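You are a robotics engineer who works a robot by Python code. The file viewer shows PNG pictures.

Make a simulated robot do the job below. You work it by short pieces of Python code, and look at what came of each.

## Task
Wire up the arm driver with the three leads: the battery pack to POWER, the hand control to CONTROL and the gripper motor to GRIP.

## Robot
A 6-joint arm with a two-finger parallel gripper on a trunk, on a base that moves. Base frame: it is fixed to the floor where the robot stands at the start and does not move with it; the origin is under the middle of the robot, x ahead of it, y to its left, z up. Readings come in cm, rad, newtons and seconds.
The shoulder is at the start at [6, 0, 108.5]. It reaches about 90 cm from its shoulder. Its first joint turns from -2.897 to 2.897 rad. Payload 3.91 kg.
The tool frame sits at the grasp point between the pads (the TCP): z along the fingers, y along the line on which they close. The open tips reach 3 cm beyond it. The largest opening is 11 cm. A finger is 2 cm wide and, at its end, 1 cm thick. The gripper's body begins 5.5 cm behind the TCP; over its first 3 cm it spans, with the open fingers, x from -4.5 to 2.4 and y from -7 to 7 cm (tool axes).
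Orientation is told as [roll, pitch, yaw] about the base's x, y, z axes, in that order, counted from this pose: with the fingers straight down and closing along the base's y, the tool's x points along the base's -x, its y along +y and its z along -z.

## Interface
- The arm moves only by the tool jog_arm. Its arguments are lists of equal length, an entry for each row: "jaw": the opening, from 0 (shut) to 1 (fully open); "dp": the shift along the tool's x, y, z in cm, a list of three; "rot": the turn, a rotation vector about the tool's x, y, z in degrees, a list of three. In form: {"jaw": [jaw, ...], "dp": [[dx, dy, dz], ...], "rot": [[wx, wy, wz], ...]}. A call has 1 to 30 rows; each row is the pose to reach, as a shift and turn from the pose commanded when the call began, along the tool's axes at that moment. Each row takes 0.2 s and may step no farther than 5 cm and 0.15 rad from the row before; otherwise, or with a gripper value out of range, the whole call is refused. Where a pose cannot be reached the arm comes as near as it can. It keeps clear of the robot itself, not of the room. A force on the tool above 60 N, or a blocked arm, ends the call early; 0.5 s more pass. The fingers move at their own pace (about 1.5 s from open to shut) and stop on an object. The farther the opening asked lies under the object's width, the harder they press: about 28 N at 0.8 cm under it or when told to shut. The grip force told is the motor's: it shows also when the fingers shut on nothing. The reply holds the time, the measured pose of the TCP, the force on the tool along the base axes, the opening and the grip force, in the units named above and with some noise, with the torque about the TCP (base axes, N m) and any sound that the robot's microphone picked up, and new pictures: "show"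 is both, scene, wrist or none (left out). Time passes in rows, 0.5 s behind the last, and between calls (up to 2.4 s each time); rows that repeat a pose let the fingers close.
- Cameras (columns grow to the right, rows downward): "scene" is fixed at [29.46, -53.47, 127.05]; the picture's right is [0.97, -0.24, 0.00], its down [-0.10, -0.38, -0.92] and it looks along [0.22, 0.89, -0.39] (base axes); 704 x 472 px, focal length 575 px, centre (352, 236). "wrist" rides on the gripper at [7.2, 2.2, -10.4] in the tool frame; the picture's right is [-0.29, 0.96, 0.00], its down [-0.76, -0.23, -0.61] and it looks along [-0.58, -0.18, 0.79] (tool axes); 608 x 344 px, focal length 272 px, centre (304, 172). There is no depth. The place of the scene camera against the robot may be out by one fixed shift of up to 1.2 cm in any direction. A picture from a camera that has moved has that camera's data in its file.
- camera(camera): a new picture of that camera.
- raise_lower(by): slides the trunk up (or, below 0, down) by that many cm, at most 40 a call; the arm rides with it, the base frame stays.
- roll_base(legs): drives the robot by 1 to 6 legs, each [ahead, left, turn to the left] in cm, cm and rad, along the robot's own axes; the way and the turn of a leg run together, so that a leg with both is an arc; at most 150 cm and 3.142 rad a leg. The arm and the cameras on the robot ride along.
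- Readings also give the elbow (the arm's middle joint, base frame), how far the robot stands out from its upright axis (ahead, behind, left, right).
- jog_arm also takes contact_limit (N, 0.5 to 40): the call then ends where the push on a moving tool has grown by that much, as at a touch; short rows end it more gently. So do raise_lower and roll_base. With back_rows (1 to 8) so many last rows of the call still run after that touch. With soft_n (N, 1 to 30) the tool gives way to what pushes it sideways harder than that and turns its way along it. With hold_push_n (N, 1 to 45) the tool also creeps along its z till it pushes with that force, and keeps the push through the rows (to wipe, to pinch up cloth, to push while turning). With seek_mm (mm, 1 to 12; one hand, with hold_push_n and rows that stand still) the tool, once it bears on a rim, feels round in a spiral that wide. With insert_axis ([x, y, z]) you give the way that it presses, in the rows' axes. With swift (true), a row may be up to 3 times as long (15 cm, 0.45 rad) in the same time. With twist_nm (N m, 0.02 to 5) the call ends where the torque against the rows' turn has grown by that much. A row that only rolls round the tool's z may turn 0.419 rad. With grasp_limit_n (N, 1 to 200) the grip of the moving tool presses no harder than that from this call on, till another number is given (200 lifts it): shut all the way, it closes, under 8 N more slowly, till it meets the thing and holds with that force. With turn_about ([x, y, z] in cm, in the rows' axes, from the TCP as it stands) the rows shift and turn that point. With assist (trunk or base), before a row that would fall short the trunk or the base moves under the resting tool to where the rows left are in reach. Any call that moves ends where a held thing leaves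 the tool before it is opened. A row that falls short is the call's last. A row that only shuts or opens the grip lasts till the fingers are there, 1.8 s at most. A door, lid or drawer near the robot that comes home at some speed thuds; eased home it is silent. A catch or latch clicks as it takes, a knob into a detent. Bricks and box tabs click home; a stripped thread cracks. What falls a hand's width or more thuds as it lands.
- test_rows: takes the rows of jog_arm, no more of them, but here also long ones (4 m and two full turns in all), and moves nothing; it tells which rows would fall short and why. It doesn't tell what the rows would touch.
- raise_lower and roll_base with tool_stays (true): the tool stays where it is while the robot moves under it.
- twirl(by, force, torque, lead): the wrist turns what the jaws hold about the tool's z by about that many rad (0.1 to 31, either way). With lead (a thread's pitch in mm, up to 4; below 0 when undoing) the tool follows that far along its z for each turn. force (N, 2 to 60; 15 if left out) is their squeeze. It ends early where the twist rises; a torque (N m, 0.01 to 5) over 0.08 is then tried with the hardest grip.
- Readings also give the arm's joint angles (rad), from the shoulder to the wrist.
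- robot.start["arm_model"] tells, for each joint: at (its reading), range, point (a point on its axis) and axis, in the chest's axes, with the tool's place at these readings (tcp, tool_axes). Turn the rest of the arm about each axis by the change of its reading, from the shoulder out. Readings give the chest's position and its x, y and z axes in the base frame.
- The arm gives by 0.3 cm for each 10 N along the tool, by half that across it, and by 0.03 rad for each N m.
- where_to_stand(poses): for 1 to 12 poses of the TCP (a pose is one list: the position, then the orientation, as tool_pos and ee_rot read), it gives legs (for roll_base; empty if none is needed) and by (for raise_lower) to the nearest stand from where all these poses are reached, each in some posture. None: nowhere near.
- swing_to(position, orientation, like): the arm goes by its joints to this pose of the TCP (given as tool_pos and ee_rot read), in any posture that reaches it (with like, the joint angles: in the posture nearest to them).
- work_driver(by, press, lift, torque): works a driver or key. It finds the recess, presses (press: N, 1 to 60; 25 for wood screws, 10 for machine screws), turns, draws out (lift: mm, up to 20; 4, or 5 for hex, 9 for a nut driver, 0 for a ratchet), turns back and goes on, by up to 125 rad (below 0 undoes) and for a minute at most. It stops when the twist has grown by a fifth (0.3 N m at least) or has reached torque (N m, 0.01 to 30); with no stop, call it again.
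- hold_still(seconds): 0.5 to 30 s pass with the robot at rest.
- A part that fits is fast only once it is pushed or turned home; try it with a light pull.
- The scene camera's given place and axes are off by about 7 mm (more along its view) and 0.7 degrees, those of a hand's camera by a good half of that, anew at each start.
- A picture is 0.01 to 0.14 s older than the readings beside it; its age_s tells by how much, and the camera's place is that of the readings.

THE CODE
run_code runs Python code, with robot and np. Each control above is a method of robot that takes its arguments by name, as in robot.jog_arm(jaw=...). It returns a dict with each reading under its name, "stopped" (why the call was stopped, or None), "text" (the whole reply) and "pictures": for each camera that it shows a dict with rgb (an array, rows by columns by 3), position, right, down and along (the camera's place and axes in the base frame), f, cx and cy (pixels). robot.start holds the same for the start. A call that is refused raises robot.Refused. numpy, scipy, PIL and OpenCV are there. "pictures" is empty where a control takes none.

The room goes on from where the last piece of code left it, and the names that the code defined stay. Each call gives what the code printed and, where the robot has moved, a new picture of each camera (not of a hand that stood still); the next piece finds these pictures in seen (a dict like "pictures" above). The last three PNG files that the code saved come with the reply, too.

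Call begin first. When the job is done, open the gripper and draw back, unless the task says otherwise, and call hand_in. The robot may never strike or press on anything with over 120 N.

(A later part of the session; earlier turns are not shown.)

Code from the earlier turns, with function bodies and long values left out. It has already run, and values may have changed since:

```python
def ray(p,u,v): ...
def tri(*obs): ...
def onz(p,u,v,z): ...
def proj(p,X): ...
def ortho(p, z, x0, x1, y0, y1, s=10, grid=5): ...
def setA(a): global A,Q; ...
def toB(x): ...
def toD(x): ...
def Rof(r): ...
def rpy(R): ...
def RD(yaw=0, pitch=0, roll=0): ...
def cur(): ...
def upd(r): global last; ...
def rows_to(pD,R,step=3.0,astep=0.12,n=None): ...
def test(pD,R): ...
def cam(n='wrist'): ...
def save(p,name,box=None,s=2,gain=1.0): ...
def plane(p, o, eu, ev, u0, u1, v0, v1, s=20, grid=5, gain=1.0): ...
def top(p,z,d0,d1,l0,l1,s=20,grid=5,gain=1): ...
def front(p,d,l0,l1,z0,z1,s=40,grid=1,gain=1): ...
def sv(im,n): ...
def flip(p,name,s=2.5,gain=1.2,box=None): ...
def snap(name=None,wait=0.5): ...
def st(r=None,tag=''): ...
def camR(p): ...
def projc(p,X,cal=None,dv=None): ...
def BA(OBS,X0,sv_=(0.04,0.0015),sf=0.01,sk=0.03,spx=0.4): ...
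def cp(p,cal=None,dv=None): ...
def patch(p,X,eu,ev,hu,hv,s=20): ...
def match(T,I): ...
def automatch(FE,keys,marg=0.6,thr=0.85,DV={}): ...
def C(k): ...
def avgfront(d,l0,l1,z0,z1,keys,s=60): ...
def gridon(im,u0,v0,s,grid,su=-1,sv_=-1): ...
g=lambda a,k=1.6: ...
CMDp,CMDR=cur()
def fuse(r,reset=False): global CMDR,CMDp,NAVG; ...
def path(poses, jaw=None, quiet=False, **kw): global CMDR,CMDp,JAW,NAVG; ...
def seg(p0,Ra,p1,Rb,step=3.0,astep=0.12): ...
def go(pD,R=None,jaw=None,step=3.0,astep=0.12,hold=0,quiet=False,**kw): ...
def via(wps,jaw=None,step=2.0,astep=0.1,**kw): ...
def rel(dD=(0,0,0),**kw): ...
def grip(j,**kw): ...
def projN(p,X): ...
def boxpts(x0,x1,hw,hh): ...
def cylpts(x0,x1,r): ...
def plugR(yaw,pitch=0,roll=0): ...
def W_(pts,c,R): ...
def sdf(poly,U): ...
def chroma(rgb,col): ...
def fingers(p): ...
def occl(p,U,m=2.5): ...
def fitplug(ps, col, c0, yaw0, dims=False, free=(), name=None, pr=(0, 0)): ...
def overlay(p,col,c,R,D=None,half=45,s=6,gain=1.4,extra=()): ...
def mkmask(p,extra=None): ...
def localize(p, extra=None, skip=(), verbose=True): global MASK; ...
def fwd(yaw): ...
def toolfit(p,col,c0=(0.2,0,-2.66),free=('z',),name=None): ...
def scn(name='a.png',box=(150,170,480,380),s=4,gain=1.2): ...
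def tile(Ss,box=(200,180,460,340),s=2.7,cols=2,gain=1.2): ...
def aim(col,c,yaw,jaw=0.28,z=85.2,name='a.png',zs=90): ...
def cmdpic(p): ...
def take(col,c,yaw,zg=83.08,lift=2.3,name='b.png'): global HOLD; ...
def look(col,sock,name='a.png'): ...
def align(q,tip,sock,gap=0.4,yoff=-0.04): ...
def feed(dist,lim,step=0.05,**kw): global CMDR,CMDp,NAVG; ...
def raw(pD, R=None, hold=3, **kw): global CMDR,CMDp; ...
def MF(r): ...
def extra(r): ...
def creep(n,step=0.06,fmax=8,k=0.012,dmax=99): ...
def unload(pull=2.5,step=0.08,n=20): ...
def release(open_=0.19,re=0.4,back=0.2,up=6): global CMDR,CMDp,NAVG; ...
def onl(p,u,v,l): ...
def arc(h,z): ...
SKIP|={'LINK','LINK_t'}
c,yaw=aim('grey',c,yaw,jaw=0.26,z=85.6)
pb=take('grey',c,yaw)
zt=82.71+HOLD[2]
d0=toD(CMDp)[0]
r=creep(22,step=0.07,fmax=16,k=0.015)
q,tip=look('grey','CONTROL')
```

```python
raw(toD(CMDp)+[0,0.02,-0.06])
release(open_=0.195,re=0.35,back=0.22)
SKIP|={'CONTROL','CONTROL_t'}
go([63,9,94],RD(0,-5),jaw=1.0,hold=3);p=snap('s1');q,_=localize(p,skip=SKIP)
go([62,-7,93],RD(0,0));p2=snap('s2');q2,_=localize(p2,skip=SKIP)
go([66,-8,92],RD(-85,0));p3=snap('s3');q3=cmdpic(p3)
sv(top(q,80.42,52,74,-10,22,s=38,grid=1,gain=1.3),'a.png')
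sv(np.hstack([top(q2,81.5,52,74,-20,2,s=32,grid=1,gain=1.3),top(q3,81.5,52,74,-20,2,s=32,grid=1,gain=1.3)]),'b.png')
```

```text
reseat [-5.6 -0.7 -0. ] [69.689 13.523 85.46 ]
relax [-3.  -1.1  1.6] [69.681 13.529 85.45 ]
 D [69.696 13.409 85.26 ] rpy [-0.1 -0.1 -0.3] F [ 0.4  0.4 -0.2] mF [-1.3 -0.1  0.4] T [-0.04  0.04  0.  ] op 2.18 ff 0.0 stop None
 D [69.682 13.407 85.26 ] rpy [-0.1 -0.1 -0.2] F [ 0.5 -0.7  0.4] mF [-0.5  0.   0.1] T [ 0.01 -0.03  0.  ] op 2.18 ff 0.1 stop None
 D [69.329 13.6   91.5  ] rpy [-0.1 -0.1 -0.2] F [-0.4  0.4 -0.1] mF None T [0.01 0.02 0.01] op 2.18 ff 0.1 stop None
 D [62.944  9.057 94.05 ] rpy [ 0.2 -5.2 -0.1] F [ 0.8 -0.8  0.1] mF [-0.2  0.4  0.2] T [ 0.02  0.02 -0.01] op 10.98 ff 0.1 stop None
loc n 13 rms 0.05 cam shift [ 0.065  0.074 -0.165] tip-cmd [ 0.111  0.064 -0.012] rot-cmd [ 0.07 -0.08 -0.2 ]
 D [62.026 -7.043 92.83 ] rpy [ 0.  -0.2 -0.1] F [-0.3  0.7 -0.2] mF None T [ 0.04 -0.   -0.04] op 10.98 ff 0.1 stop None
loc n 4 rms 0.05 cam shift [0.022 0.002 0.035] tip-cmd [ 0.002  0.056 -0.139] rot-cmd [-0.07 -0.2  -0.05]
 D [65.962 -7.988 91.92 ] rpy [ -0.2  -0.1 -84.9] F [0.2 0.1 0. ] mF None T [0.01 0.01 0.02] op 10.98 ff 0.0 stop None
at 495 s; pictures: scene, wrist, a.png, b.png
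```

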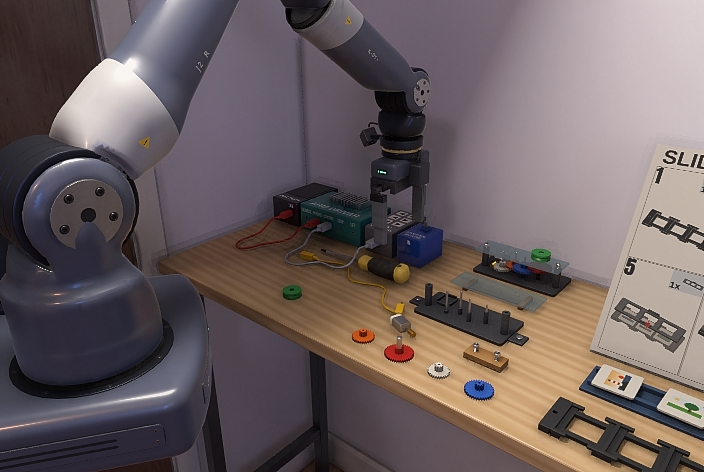

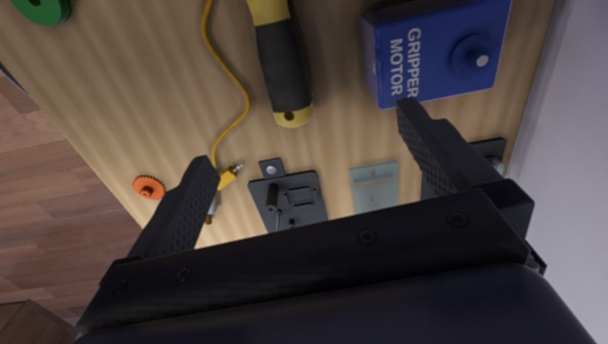

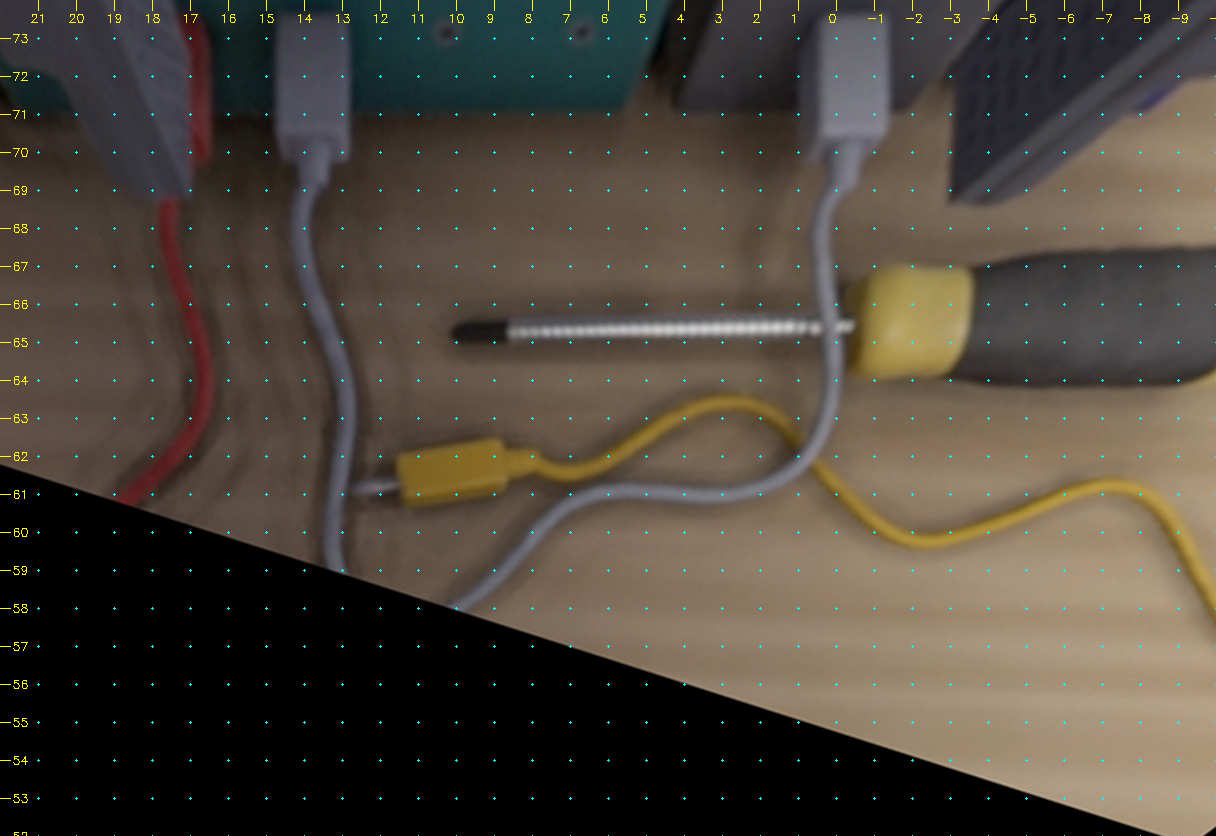

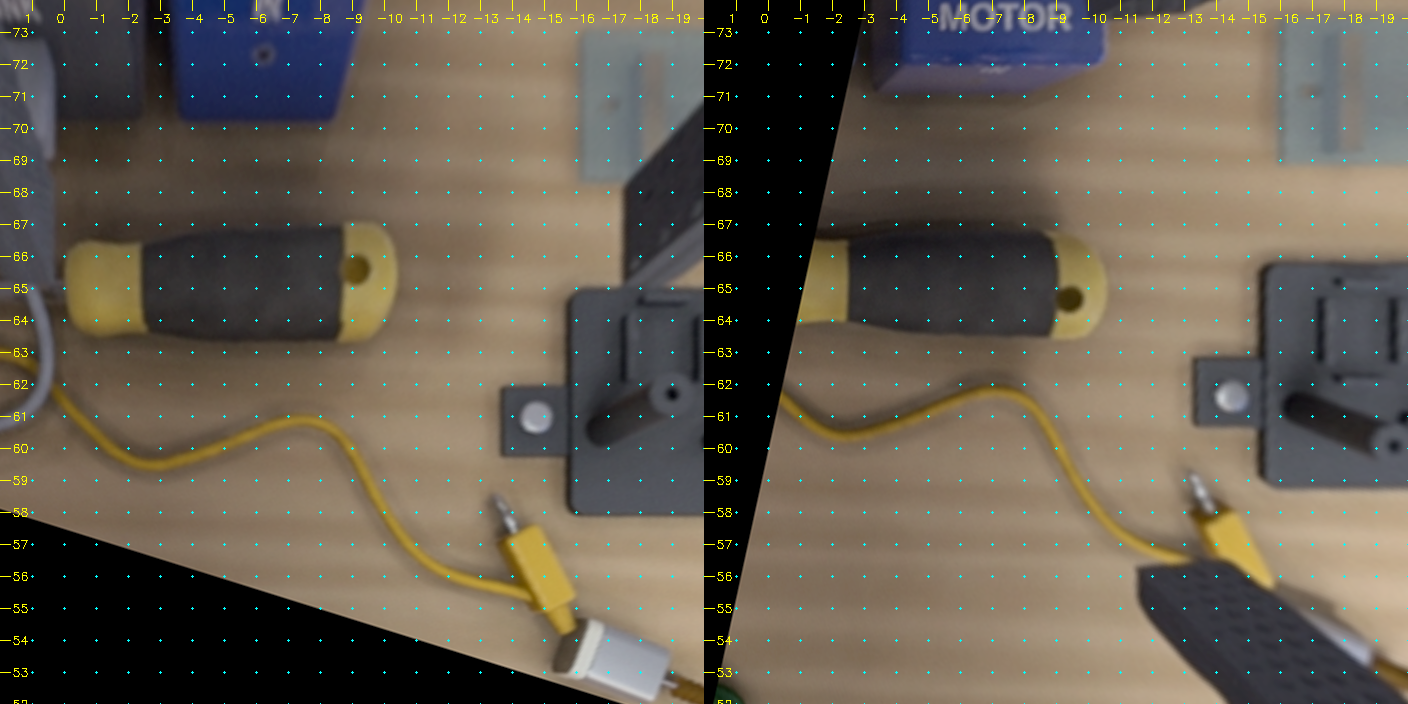

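```python
SD0=cam('scene')
go([65.15,-5,90],RD(-89.5),jaw=0.40)
go([65.15,-5,86.8],step=1)
p=cmdpic(snap())
sv(top(p,81.55,59,73,-13,3,s=55,grid=1,gain=1.4),'a.png')
```

```text
D [65.125 -4.986 90.1  ] rpy [ -0.2  -0.2 -89.8] F [-0.6  0.4 -0.9] mF None T [-0.01  0.03 -0.01] op 4.44 ff 0.1 stop None
 D [65.234 -5.11  86.92 ] rpy [ -0.2  -0.2 -89.8] F [-0.9  0.6 -0.2] mF None T [-0.01 -0.    0.01] op 4.44 ff 0.1 stop None
at 498 s; pictures: scene, wrist, a.png
```

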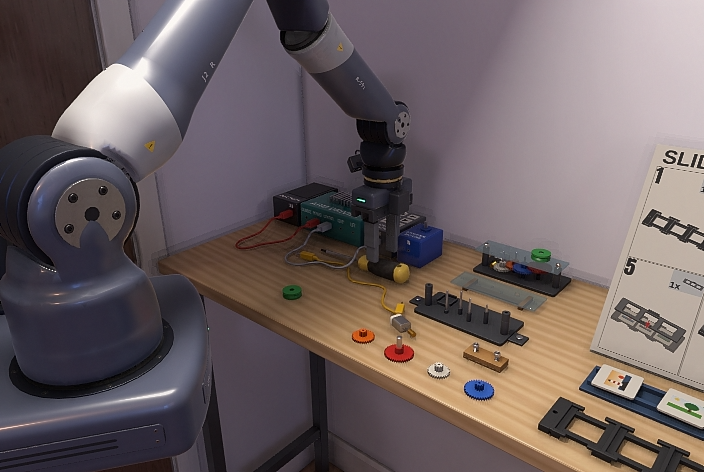

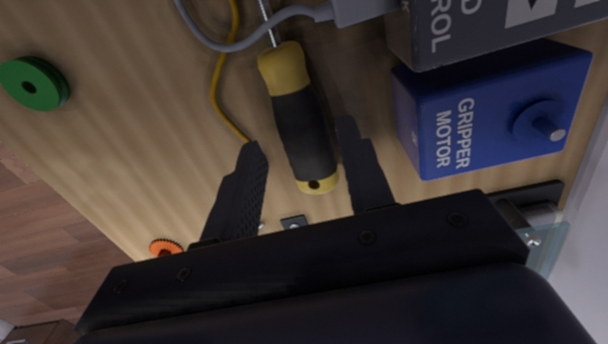

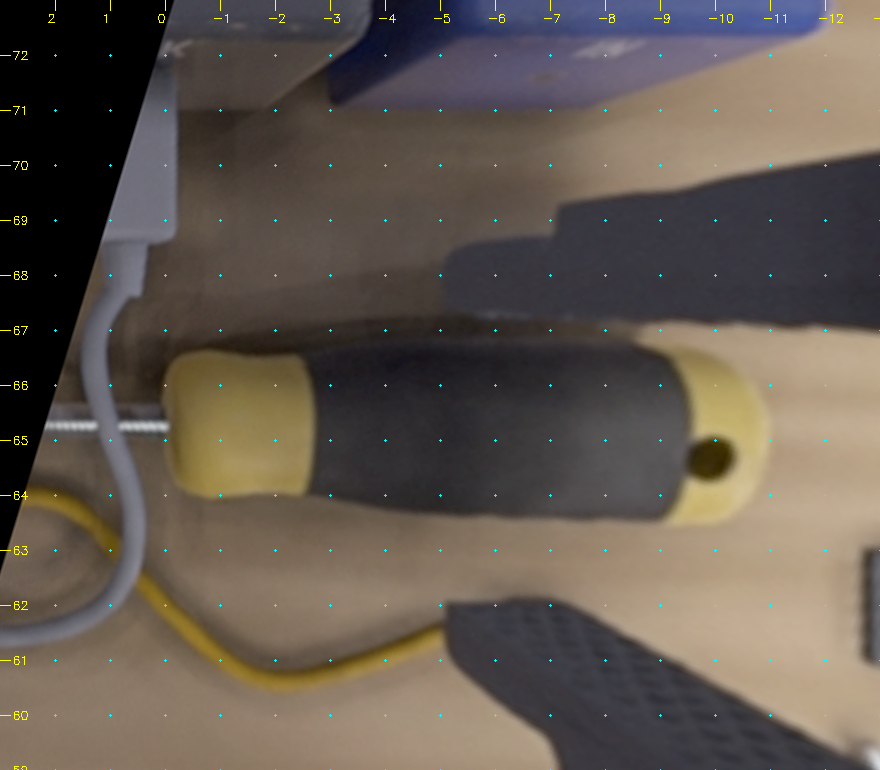

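```python
go([65.2,-5,86.8],quiet=True)
r=go([65.2,-5,83.75],step=0.2,contact_limit=3);assert not r['stopped']
grip(0.0,grasp_limit_n=14);st(upd(robot.hold_still(seconds=0.5)))
rel((0,0,0.2),step=0.1)
go([63.9,-4.95,83.95],RD(-94.3),step=0.15,contact_limit=5)
r=go([63.9,-4.95,83.72],step=0.04,contact_limit=2.5)
grip(0.36,grasp_limit_n=200);st(upd(robot.hold_still(seconds=1)))
rel((0,0,3.2),step=0.5);p=cmdpic(snap(wait=2))
sv(top(p,81.55,59,73,-13,3,s=55,grid=1,gain=1.4),'a.png')
```

```text
D [65.151 -4.931 83.68 ] rpy [ -0.2  -0.2 -89.8] F [-0.6 -0.5  0.3] mF None T [ 0.    0.   -0.01] op 4.44 ff 0.0 stop None
 D [65.13  -5.014 83.69 ] rpy [ -0.1   0.2 -89.7] F [0.3 0.4 0.3] mF [ 0.2 -0.2 -0.1] T [-0.01  0.03  0.01] op 3.29 ff 13.7 stop None
 D [65.122 -5.008 83.68 ] rpy [ -0.1   0.2 -89.7] F [ 0.9 -0.8  0.2] mF [0.4 0.3 0.1] T [-0.01  0.04  0.01] op 3.31 ff 13.2 stop None
 D [65.192 -4.96  83.79 ] rpy [ -0.1   0.2 -89.7] F [0.  0.2 0.2] mF None T [-0.    0.01  0.  ] op 3.31 ff 13.6 stop None
 D [63.787 -4.868 83.98 ] rpy [ -0.1   0.1 -94.1] F [ 0.7  0.1 -0.8] mF None T [-0.04 -0.03 -0.04] op 3.31 ff 13.4 stop None
 D [63.796 -4.801 83.78 ] rpy [ -0.1   0.1 -94.1] F [ 0.6  0.5 -0.3] mF None T [-0.03 -0.03 -0.02] op 3.31 ff 13.3 stop stopped in row 6: the force on the tool changed by as much as was asked; the commanded pose now lies on the row's line, as far along as the tool got
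    ["stopped in row 6: the force on the tool changed by as much as was asked; the commanded pose now lies on the row's line, as far along as the tool got"]
 D [63.823 -4.832 83.8  ] rpy [ -0.1   0.1 -94.1] F [0.1 0.1 0.7] mF [-0.3  0.4 -0.5] T [-0.01 -0.03  0.05] op 3.97 ff 0.1 stop None
 D [63.823 -4.832 83.8  ] rpy [ -0.1   0.1 -94.1] F [-0.  -1.3  0.3] mF [ 0.4 -0.2 -0. ] T [-0.02 -0.02  0.  ] op 3.97 ff 0.2 stop None
 D [63.881 -4.908 87.02 ] rpy [ -0.1   0.1 -94.1] F [ 0.5  0.2 -0.2] mF None T [-0.01 -0.03  0.03] op 3.97 ff 0.0 stop None
at 514 s; pictures: scene, wrist, a.png
```

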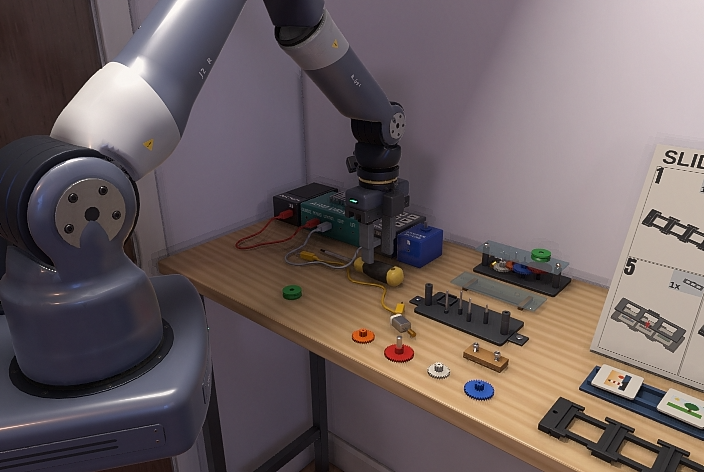

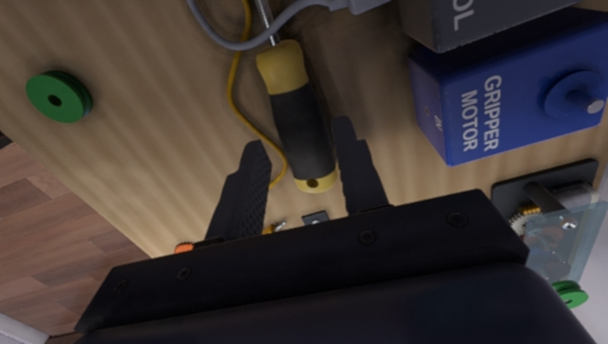

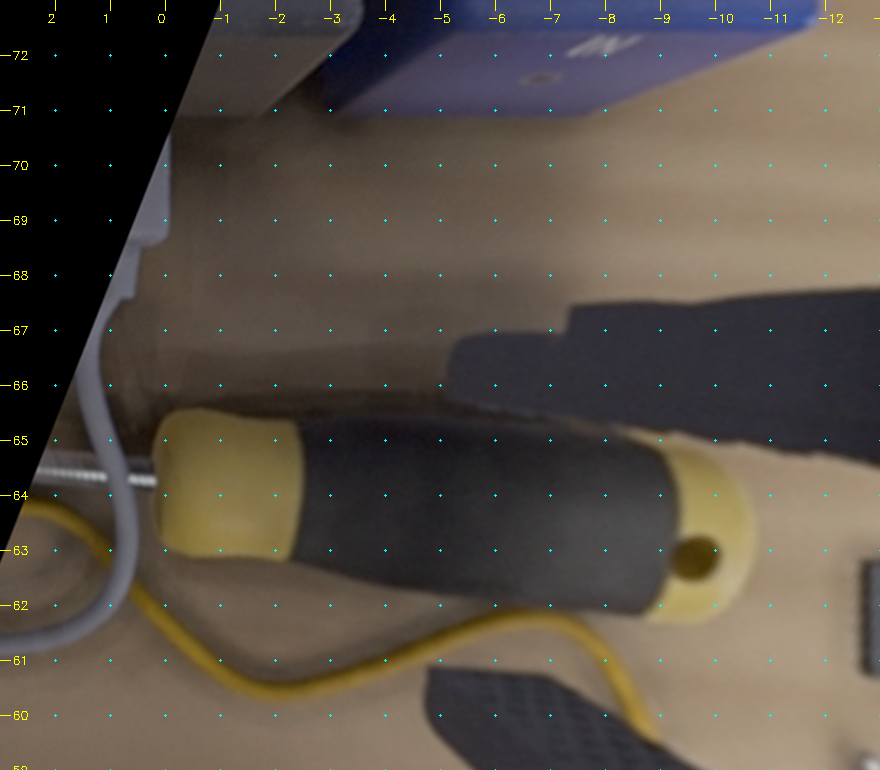

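```python
c,yaw=fitplug([q],'yellow',(61.55,10.1),99) if False else (np.array([61.55,10.1,80.41]),99)
rel((0,0,6),quiet=True)
via([([62,2,94],RD(0)),([61.6,9,92],RD(99))],step=2,astep=0.12,jaw=0.2)
BACK=0.15
c,yaw=aim('yellow',c,yaw,jaw=0.2,z=86.2,name='b.png')
sv(top(cmdpic(snap()),80.35,56,67,3,16,s=60,grid=1,gain=1.4),'a.png')
```

```text
D [61.596  9.001 92.04 ] rpy [-0.   0.1 98.9] F [-0.1 -0.3  0.3] mF None T [ 0.01 -0.03 -0.01] op 2.19 ff 0.0 stop None
yellow c [61.6   10.077 80.41 ] yaw 99.3 pr  dims  res 0.28
 D [61.507  9.984 86.06 ] rpy [ 0.1  0.1 98.7] F [1.  0.6 0.9] mF [ 0.2 -0.   0.1] T [ 0.04 -0.    0.01] op 2.19 ff 0.1 stop None
at 523 s; pictures: scene, wrist, b.png, a.png
```

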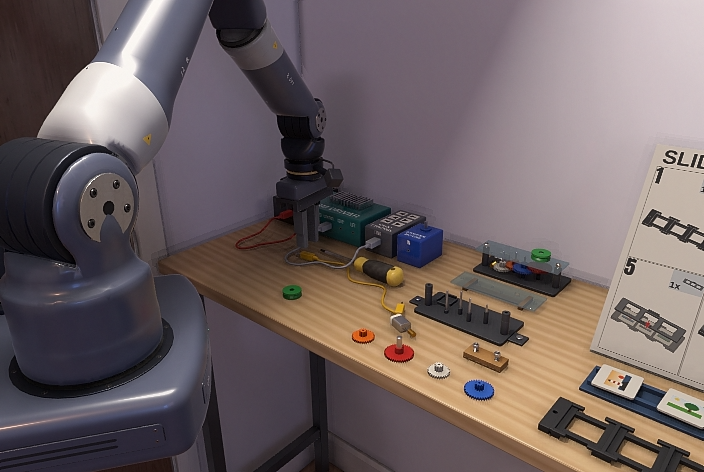

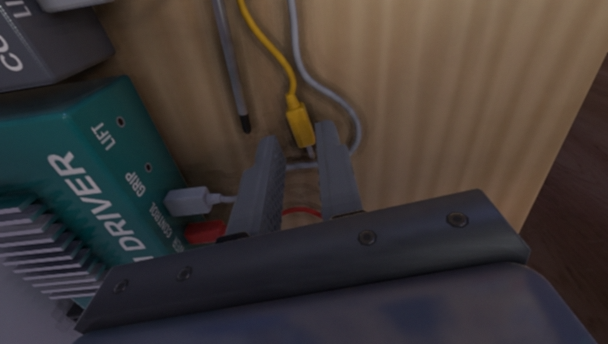

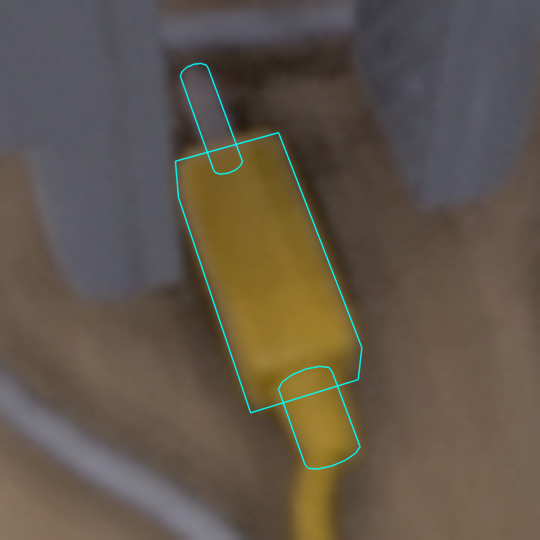

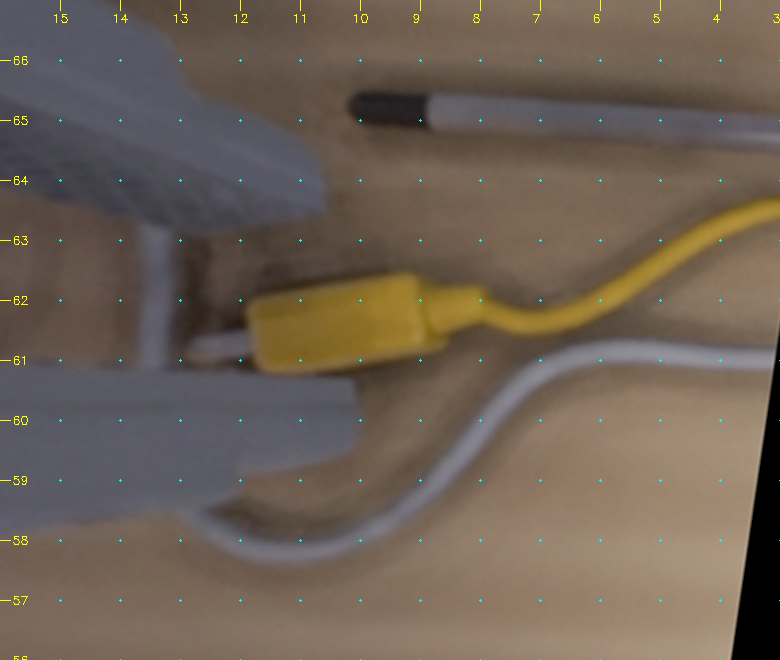

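```python
grip(0.18)
pb=take('yellow',c,yaw,lift=0.2)
assert pb is not None
zt=82.70+HOLD[2]
via([([61.7,9.2,83.6],RD(95)),([62,9.0,86.5],RD(80)),([64.5,9.8,87],RD(35)),([67.5,10.38,86.8],RD(0))],step=0.5,astep=0.08)
q,tip=look('yellow','GRIP');S=scn('c.png')
```

```text
D [61.635  9.836 86.33 ] rpy [ 0.1  0.  99.1] F [ 0.6  0.1 -0.2] mF [-0.2  0.  -0.1] T [-0.01 -0.02 -0.01] op 2.0 ff 0.1 stop None
 D [61.653  9.969 83.16 ] rpy [ 0.1  0.  99.1] F [ 0.2  0.2 -0.1] mF [-0.2 -0.   0. ] T [ 0.01 -0.03 -0.01] op 2.0 ff 0.1 stop None
 D [61.667  9.935 83.18 ] rpy [ 0.1  0.1 99.6] F [ 0.5 -0.3 -0.6] mF [-0.   0.1 -0.3] T [0.03 0.01 0.  ] op 1.08 ff 28.2 stop None
HOLD [-0.15   0.     2.698]
 D [61.695  9.94  83.18 ] rpy [ 0.1  0.1 99.6] F [-0.2  0.  -0.7] mF None T [0.01 0.02 0.04] op 1.08 ff 28.1 stop None
 D [61.695  9.94  83.18 ] rpy [ 0.1  0.1 99.6] F [-0.1 -1.   0.9] mF [ 0.2  0.1 -0.1] T [-0.02 -0.01  0.  ] op 1.08 ff 27.9 stop None
 D [67.554 10.38  86.87 ] rpy [-0.1 -0.2 -0.1] F [-0.6 -0.1 -0.6] mF None T [-0.02 -0.01  0.04] op 1.08 ff 27.9 stop None
too few 2
tip [70.385 10.379 84.115] socket 71.32 10.35 82.7 plug rpy [-0.01 -0.03 -0.02] cmd [67.509 10.38  86.812]
at 537 s; pictures: scene, wrist, b.png, a.png, c.png
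```

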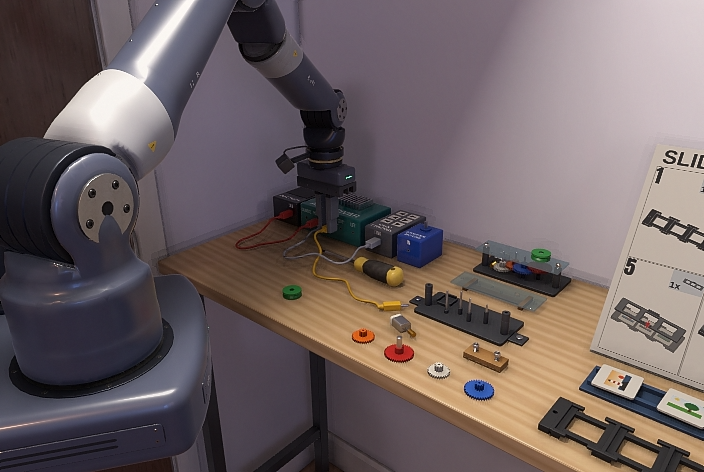

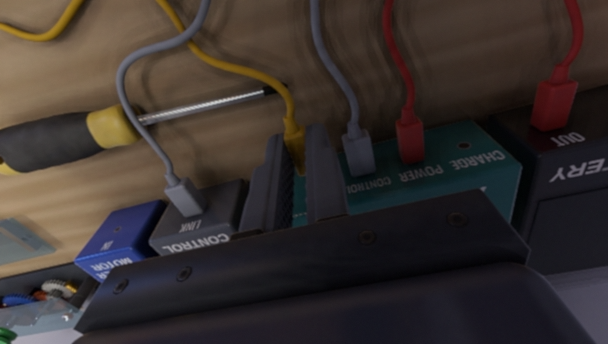

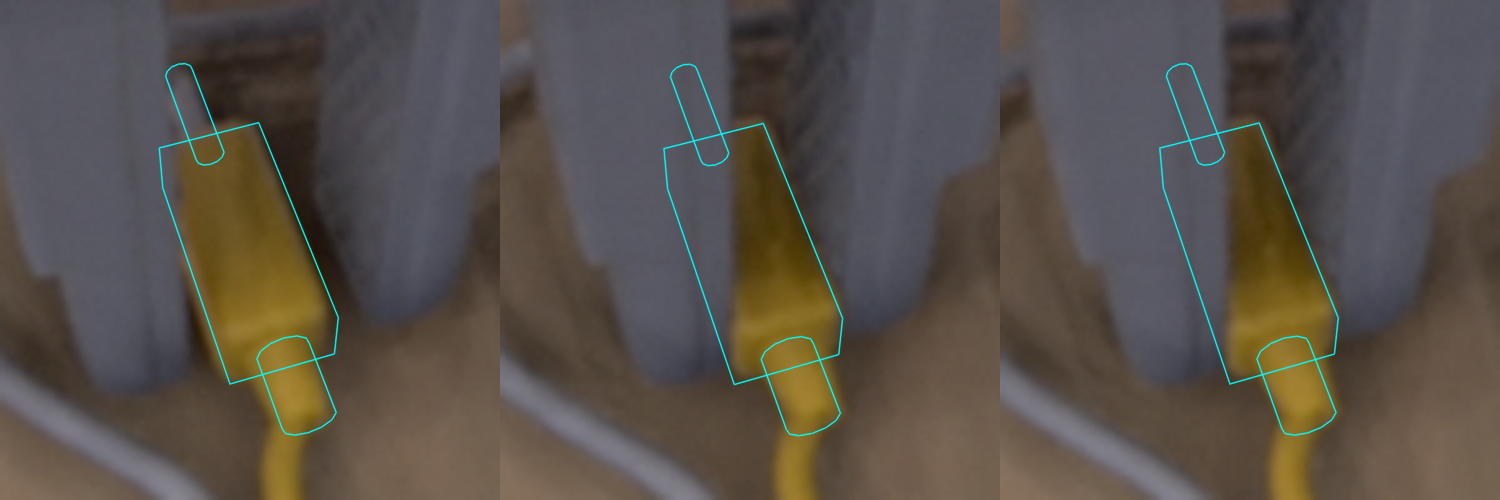

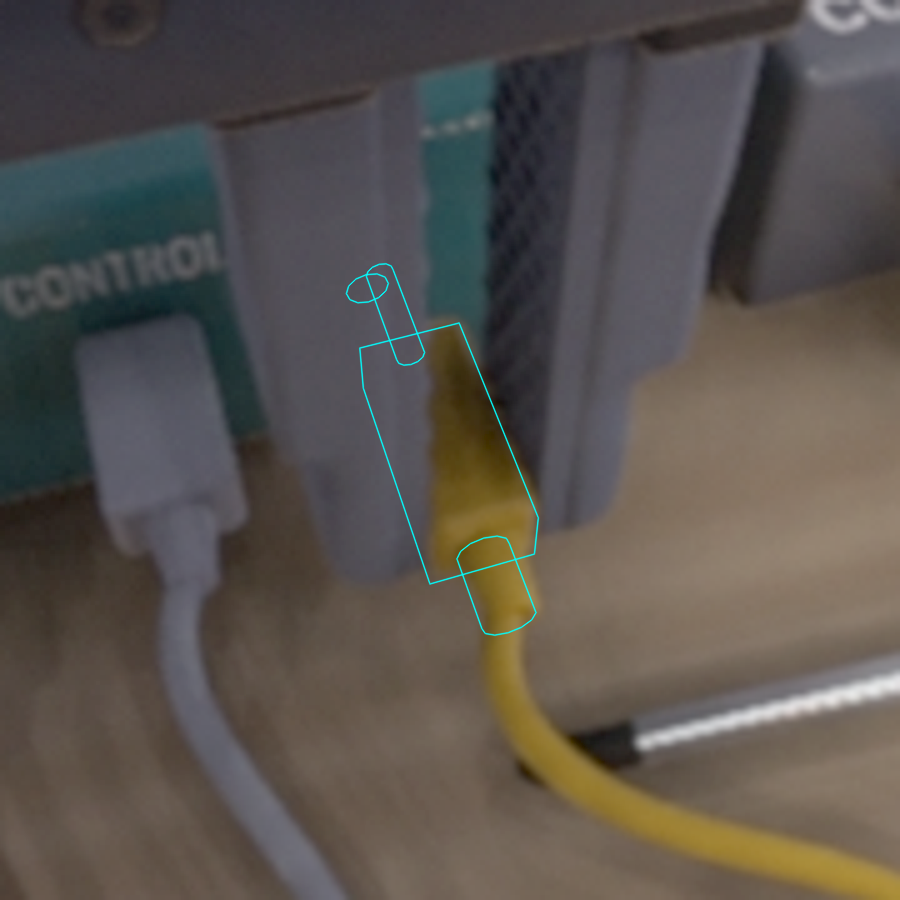

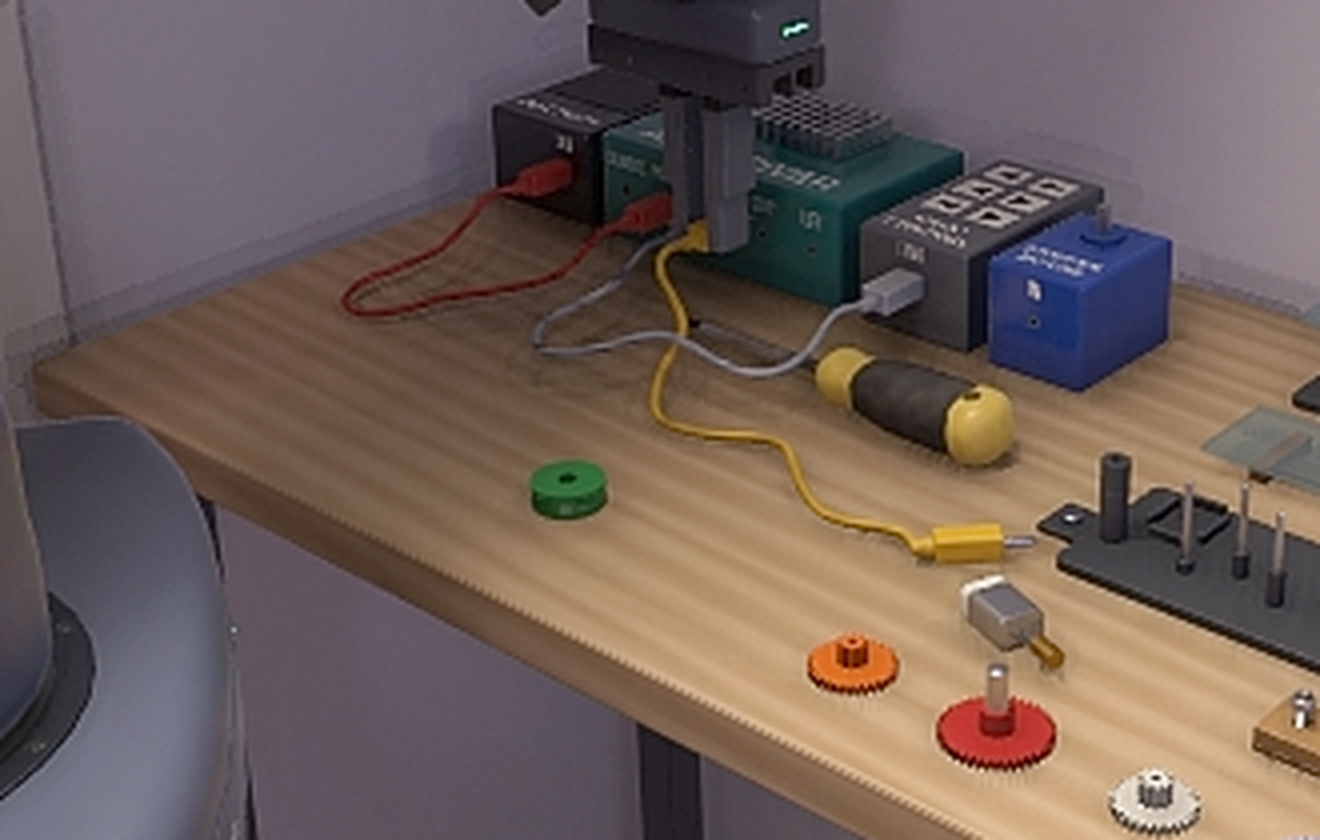

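```python
SKIP={'OUT','POWER','CONTROL','LINK'}
r=go([68.0,10.40,zt+0.04],RD(0),step=0.2,contact_limit=3,hold=1)
assert not r['stopped']
q,tip=look('yellow','GRIP')
align(q,tip,'GRIP',gap=0.25,yoff=-0.06)
d0=toD(CMDp)[0];print('face at',d0+0.25,'home at',d0+0.25+1.35)
r=creep(12,step=0.06,fmax=5,k=0.015)
```

```text
D [67.948 10.388 85.49 ] rpy [-0.1 -0.2  0.1] F [-0.7 -0.6 -0.2] mF None T [0.01 0.01 0.02] op 1.08 ff 28.1 stop None
too few 2
tip [70.868 10.398 82.751] socket 71.32 10.35 82.7 plug rpy [-0.02 -0.04  0.01] cmd [67.991 10.398 85.446]
 D [68.202 10.371 85.36 ] rpy [-0.1 -0.2  0.1] F [ 0.  -0.5 -0.5] mF [-0.1 -0.4 -0.2] T [-0.   -0.02  0.05] op 1.08 ff 27.7 stop None
face at 68.4462429841936 home at 69.7962429841936
cmd [68.256 10.403 85.391] meas [68.27 10.42 85.43] F [-0.2 -0.3  0.2] T [-0.   -0.02 -0.01] 1.08 
cmd [68.316 10.403 85.391] meas [68.28 10.4  85.44] F [-0.3 -0.3 -0.3] T [-0.01  0.01  0.01] 1.08 
cmd [68.376 10.403 85.391] meas [68.32 10.41 85.46] F [-1.6 -1.1  0.3] T [-0.02  0.04 -0.02] 1.08 
cmd [68.436 10.387 85.391] meas [68.34 10.42 85.48] F [-2.2 -1.3  0.3] T [-0.02  0.05 -0.04] 1.08 
cmd [68.496 10.368 85.391] meas [68.41 10.42 85.47] F [-1.3  0.5  2.2] T [-0.02 -0.01  0.02] 1.08 
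cmd [68.556 10.368 85.425] meas [68.41 10.42 85.47] F [-0.6  0.8  2.1] T [ 0.01 -0.03  0.07] 1.08 
cmd [68.616 10.38  85.457] meas [68.67 10.4  85.41] F [-2.2  1.6  0.6] T [0.02 0.01 0.04] 1.08 
cmd [68.676 10.404 85.465] meas [68.67 10.4  85.41] F [-2.2  1.4  0.9] T [ 0.02 -0.    0.11] 1.08 
cmd [68.736 10.425 85.479] meas [68.72 10.4  85.4 ] F [-2.8  1.8  2.9] T [ 0.05 -0.01  0.07] 1.08 
cmd [68.796 10.452 85.522] meas [68.69 10.37 85.61] F [-3.7  0.   1.7] T [0.05 0.05 0.03] 1.08 
cmd [68.856 10.452 85.547] meas [68.69 10.37 85.61] F [-3.9 -0.2  1.7] T [0.   0.06 0.03] 1.08 
cmd [68.916 10.452 85.573] meas [68.78 10.41 85.64] F [-2.5  0.1 -1.1] T [-0.    0.1   0.03] 1.08
at 551 s; pictures: scene, wrist, a.png
```

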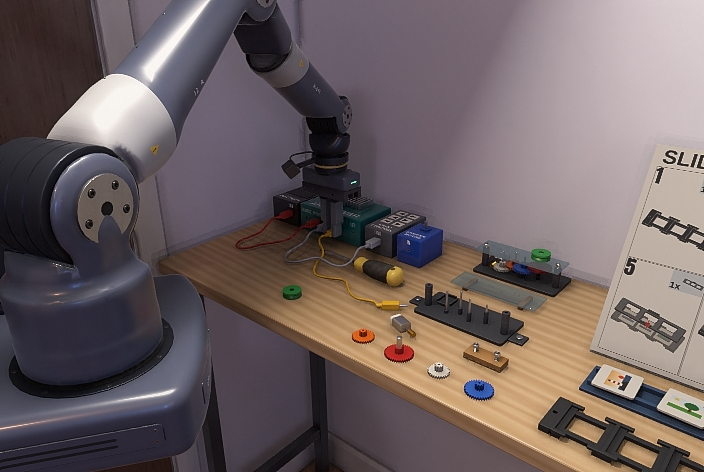

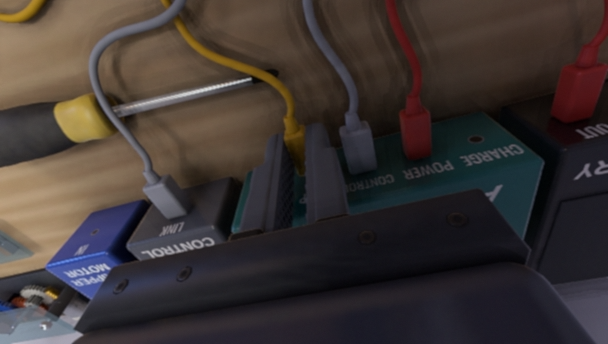

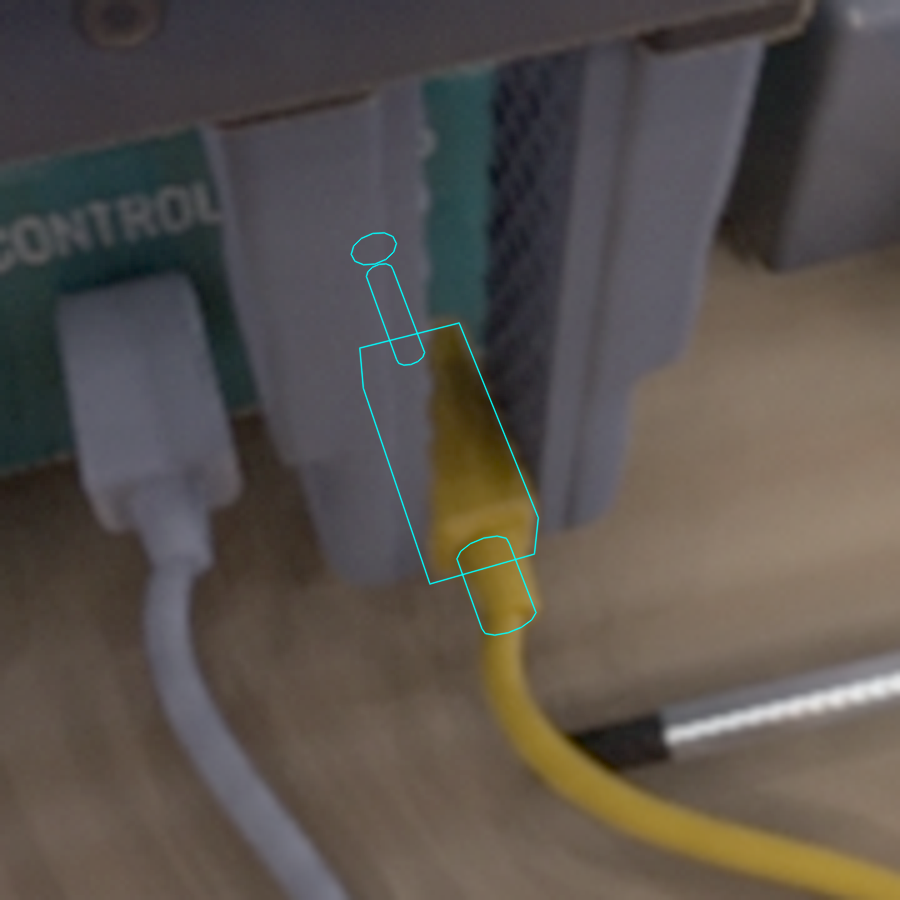

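```python
r=creep(26,step=0.07,fmax=16,k=0.015)
q,tip=look('yellow','GRIP')
```

```text
cmd [68.986 10.452 85.573] meas [68.82 10.28 85.47] F [-2.7 -0.1 -0.9] T [-0.    0.1   0.04] 1.08 
cmd [69.056 10.452 85.559] meas [68.82 10.28 85.47] F [-2.8  0.2 -1. ] T [-0.04  0.09  0.06] 1.08 
cmd [69.126 10.452 85.544] meas [68.87 10.29 85.48] F [-4.4  0.5 -0.5] T [0.01 0.14 0.03] 1.08 
cmd [69.196 10.46  85.544] meas [69.1  10.42 85.49] F [-5.1  0.3  1.4] T [-0.01  0.08  0.02] 1.08 
cmd [69.266 10.46  85.566] meas [69.11 10.42 85.5 ] F [-5.2  0.4 -0.4] T [-0.    0.1   0.02] 1.08 
cmd [69.336 10.46  85.566] meas [69.15 10.44 85.51] F [-6.2 -1.  -0.4] T [-0.05  0.13 -0.01] 1.08 
cmd [69.406 10.445 85.566] meas [69.02 10.48 85.5 ] F [-7.1 -0.4  2. ] T [0.   0.14 0.05] 1.08 
cmd [69.476 10.445 85.595] meas [69.04 10.48 85.51] F [-7.7  0.2 -0. ] T [0.01 0.17 0.02] 1.08 
cmd [69.546 10.445 85.595] meas [69.07 10.44 85.52] F [-9.3 -0.6  0. ] T [-0.02  0.22 -0.01] 1.08 
cmd [69.616 10.436 85.595] meas [69.13 10.44 85.52] F [-10.7   0.1  -0.1] T [0.   0.3  0.02] 1.08 
cmd [69.686 10.436 85.595] meas [69.4  10.44 85.49] F [-9.   0.5 -0.5] T [0.01 0.26 0.04] 1.08 
cmd [69.756 10.445 85.595] meas [69.43 10.43 85.49] F [-8.1  0.6 -0.4] T [0.   0.22 0.01] 1.08 
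cmd [69.826 10.453 85.595] meas [69.48 10.43 85.53] F [-8.4  0.3 -0.7] T [0.   0.22 0.01] 1.08 ['heard: snap']
cmd [69.896 10.453 85.584] meas [69.54 10.36 85.53] F [-8.2 -1.   0. ] T [-0.03  0.23  0.  ] 1.08 
cmd [69.966 10.439 85.584] meas [69.56 10.36 85.53] F [-8.1  0.3 -0.2] T [0.04 0.2  0.02] 1.08 
cmd [70.036 10.439 85.584] meas [69.57 10.37 85.53] F [-10.4  -0.9   0.4] T [-0.03  0.2   0.02] 1.08 
cmd [70.106 10.426 85.584] meas [69.58 10.36 85.54] F [-11.9  -0.1   1.3] T [-0.02  0.22 -0.02] 1.08 
cmd [70.176 10.426 85.604] meas [69.58 10.36 85.54] F [-14.7   0.    1.8] T [0.04 0.27 0.01] 1.08 
cmd [70.246 10.426 85.631] meas [69.58 10.37 85.54] F [-15.2   0.4   1.8] T [-0.02  0.24 -0.01] 1.08 
cmd [70.316 10.426 85.658] meas [69.59 10.36 85.55] F [-17.2  -0.4   1.8] T [ 0.01  0.26 -0.01] 1.08 
loc n 4 rms 0.10 cam shift [0.058 0.078 0.117] tip-cmd [-0.648  0.005 -0.091] rot-cmd [-0.34  1.04 -0.01]
tip [72.541 10.429 82.819] socket 71.32 10.35 82.7 plug rpy [-0.36  1.01  0.  ] cmd [70.316 10.426 85.658]
at 569 s; pictures: scene, wrist, a.png
```

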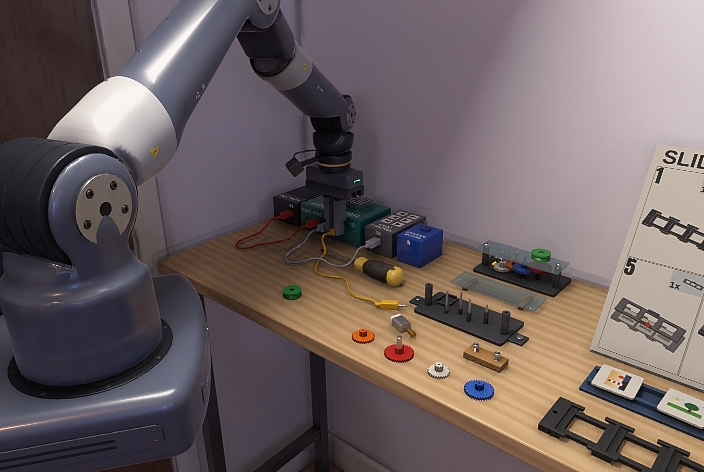

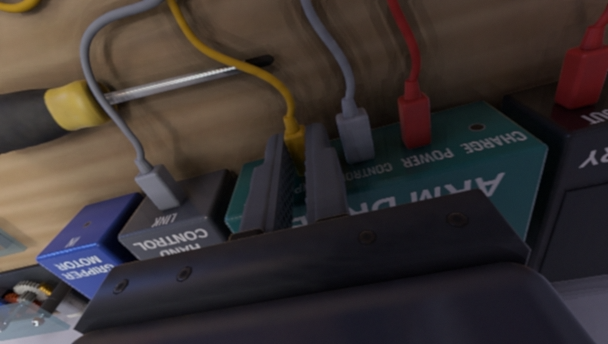

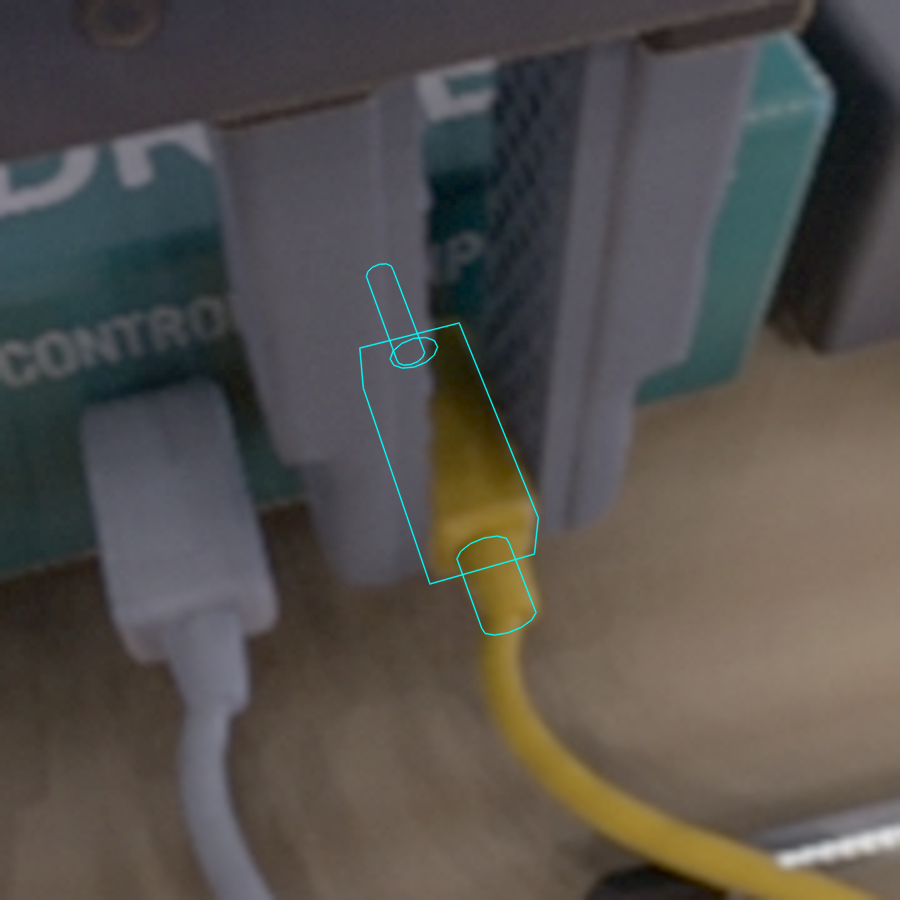

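```python
unload(pull=2.0,step=0.1)
raw(toD(CMDp)+[0,0,-0.03])
release(open_=0.17,re=0.35,back=0.22)
SKIP|={'GRIP'}
go([64,10,93],RD(0,-10),jaw=1.0,hold=3);p=snap('s4');q,_=localize(p,skip=SKIP)
flip(p,'a.png',s=2.2,gain=1.5)
go([59,-9,93],RD(-20,0));p2=snap();q2=cmdpic(p2)
sv(top(q2,80.42,48,74,-22,10,s=36,grid=1,gain=1.3),'b.png')
```

```text
cmd [70.216 10.413 85.687] meas [69.58 10.37 85.54] F [-15.5   0.1   1.3] 
cmd [70.116 10.413 85.707] meas [69.58 10.36 85.54] F [-11.2   0.5  -1.4] 
cmd [70.016 10.413 85.687] meas [69.57 10.35 85.53] F [-9.1  2.2 -1.9] 
cmd [69.916 10.446 85.658] meas [69.57 10.35 85.53] F [-7.6  1.  -2.1] 
cmd [69.816 10.461 85.626] meas [69.56 10.36 85.52] F [-4.8  0.4 -1. ] 
cmd [69.716 10.461 85.612] meas [69.56 10.36 85.52] F [-3.9 -1.1 -1.6] 
cmd [69.616 10.445 85.587] meas [69.56 10.36 85.51] F [-2.5 -0.3 -2.6] 
cmd [69.516 10.445 85.548] meas [69.54 10.36 85.5 ] F [ 0.5 -1.1 -0.9] 
cmd [69.416 10.429 85.535] meas [69.52 10.36 85.49] F [ 4.6 -1.5 -1.2] 
reseat [-3.  -0.1  0.7] [69.55  10.355 85.51 ]
relax [ 0.7 -1.2 -0.4] [69.534 10.366 85.5  ]
 D [69.64 10.45 85.59] rpy [-0.2 -0.1  0.1] F [ 0.8  0.3 -0.4] mF [ 0.4 -0.1 -0.3] T [ 0.01  0.02 -0.01] op 1.89 ff 0.0 stop None
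 D [69.659 10.425 85.59 ] rpy [-0.2 -0.1  0.1] F [-0.6  0.4 -0.3] mF [-0.2 -0.3 -0.5] T [-0.02 -0.05 -0.01] op 1.89 ff 0.0 stop None
 D [69.03  10.445 91.56 ] rpy [-0.2 -0.1  0.1] F [-0.2  0.   0.1] mF None T [ 0.01 -0.01  0.  ] op 1.89 ff 0.0 stop None
 D [63.93  10.103 93.01 ] rpy [  0.3 -10.1  -0.1] F [-0.   0.5 -0.6] mF [-0.3  0.  -0.2] T [ 0.01 -0.03 -0.02] op 11.03 ff 0.1 stop None
loc n 12 rms 0.09 cam shift [ 0.063  0.042 -0.067] tip-cmd [ 0.017  0.054 -0.048] rot-cmd [0.15 0.02 0.02]
 D [59.011 -9.206 92.91 ] rpy [  0.1  -0.2 -19.8] F [0.3 0.9 0.1] mF None T [-0.02 -0.02  0.02] op 11.03 ff 0.1 stop None
at 589 s; pictures: scene, wrist, a.png, b.png
```

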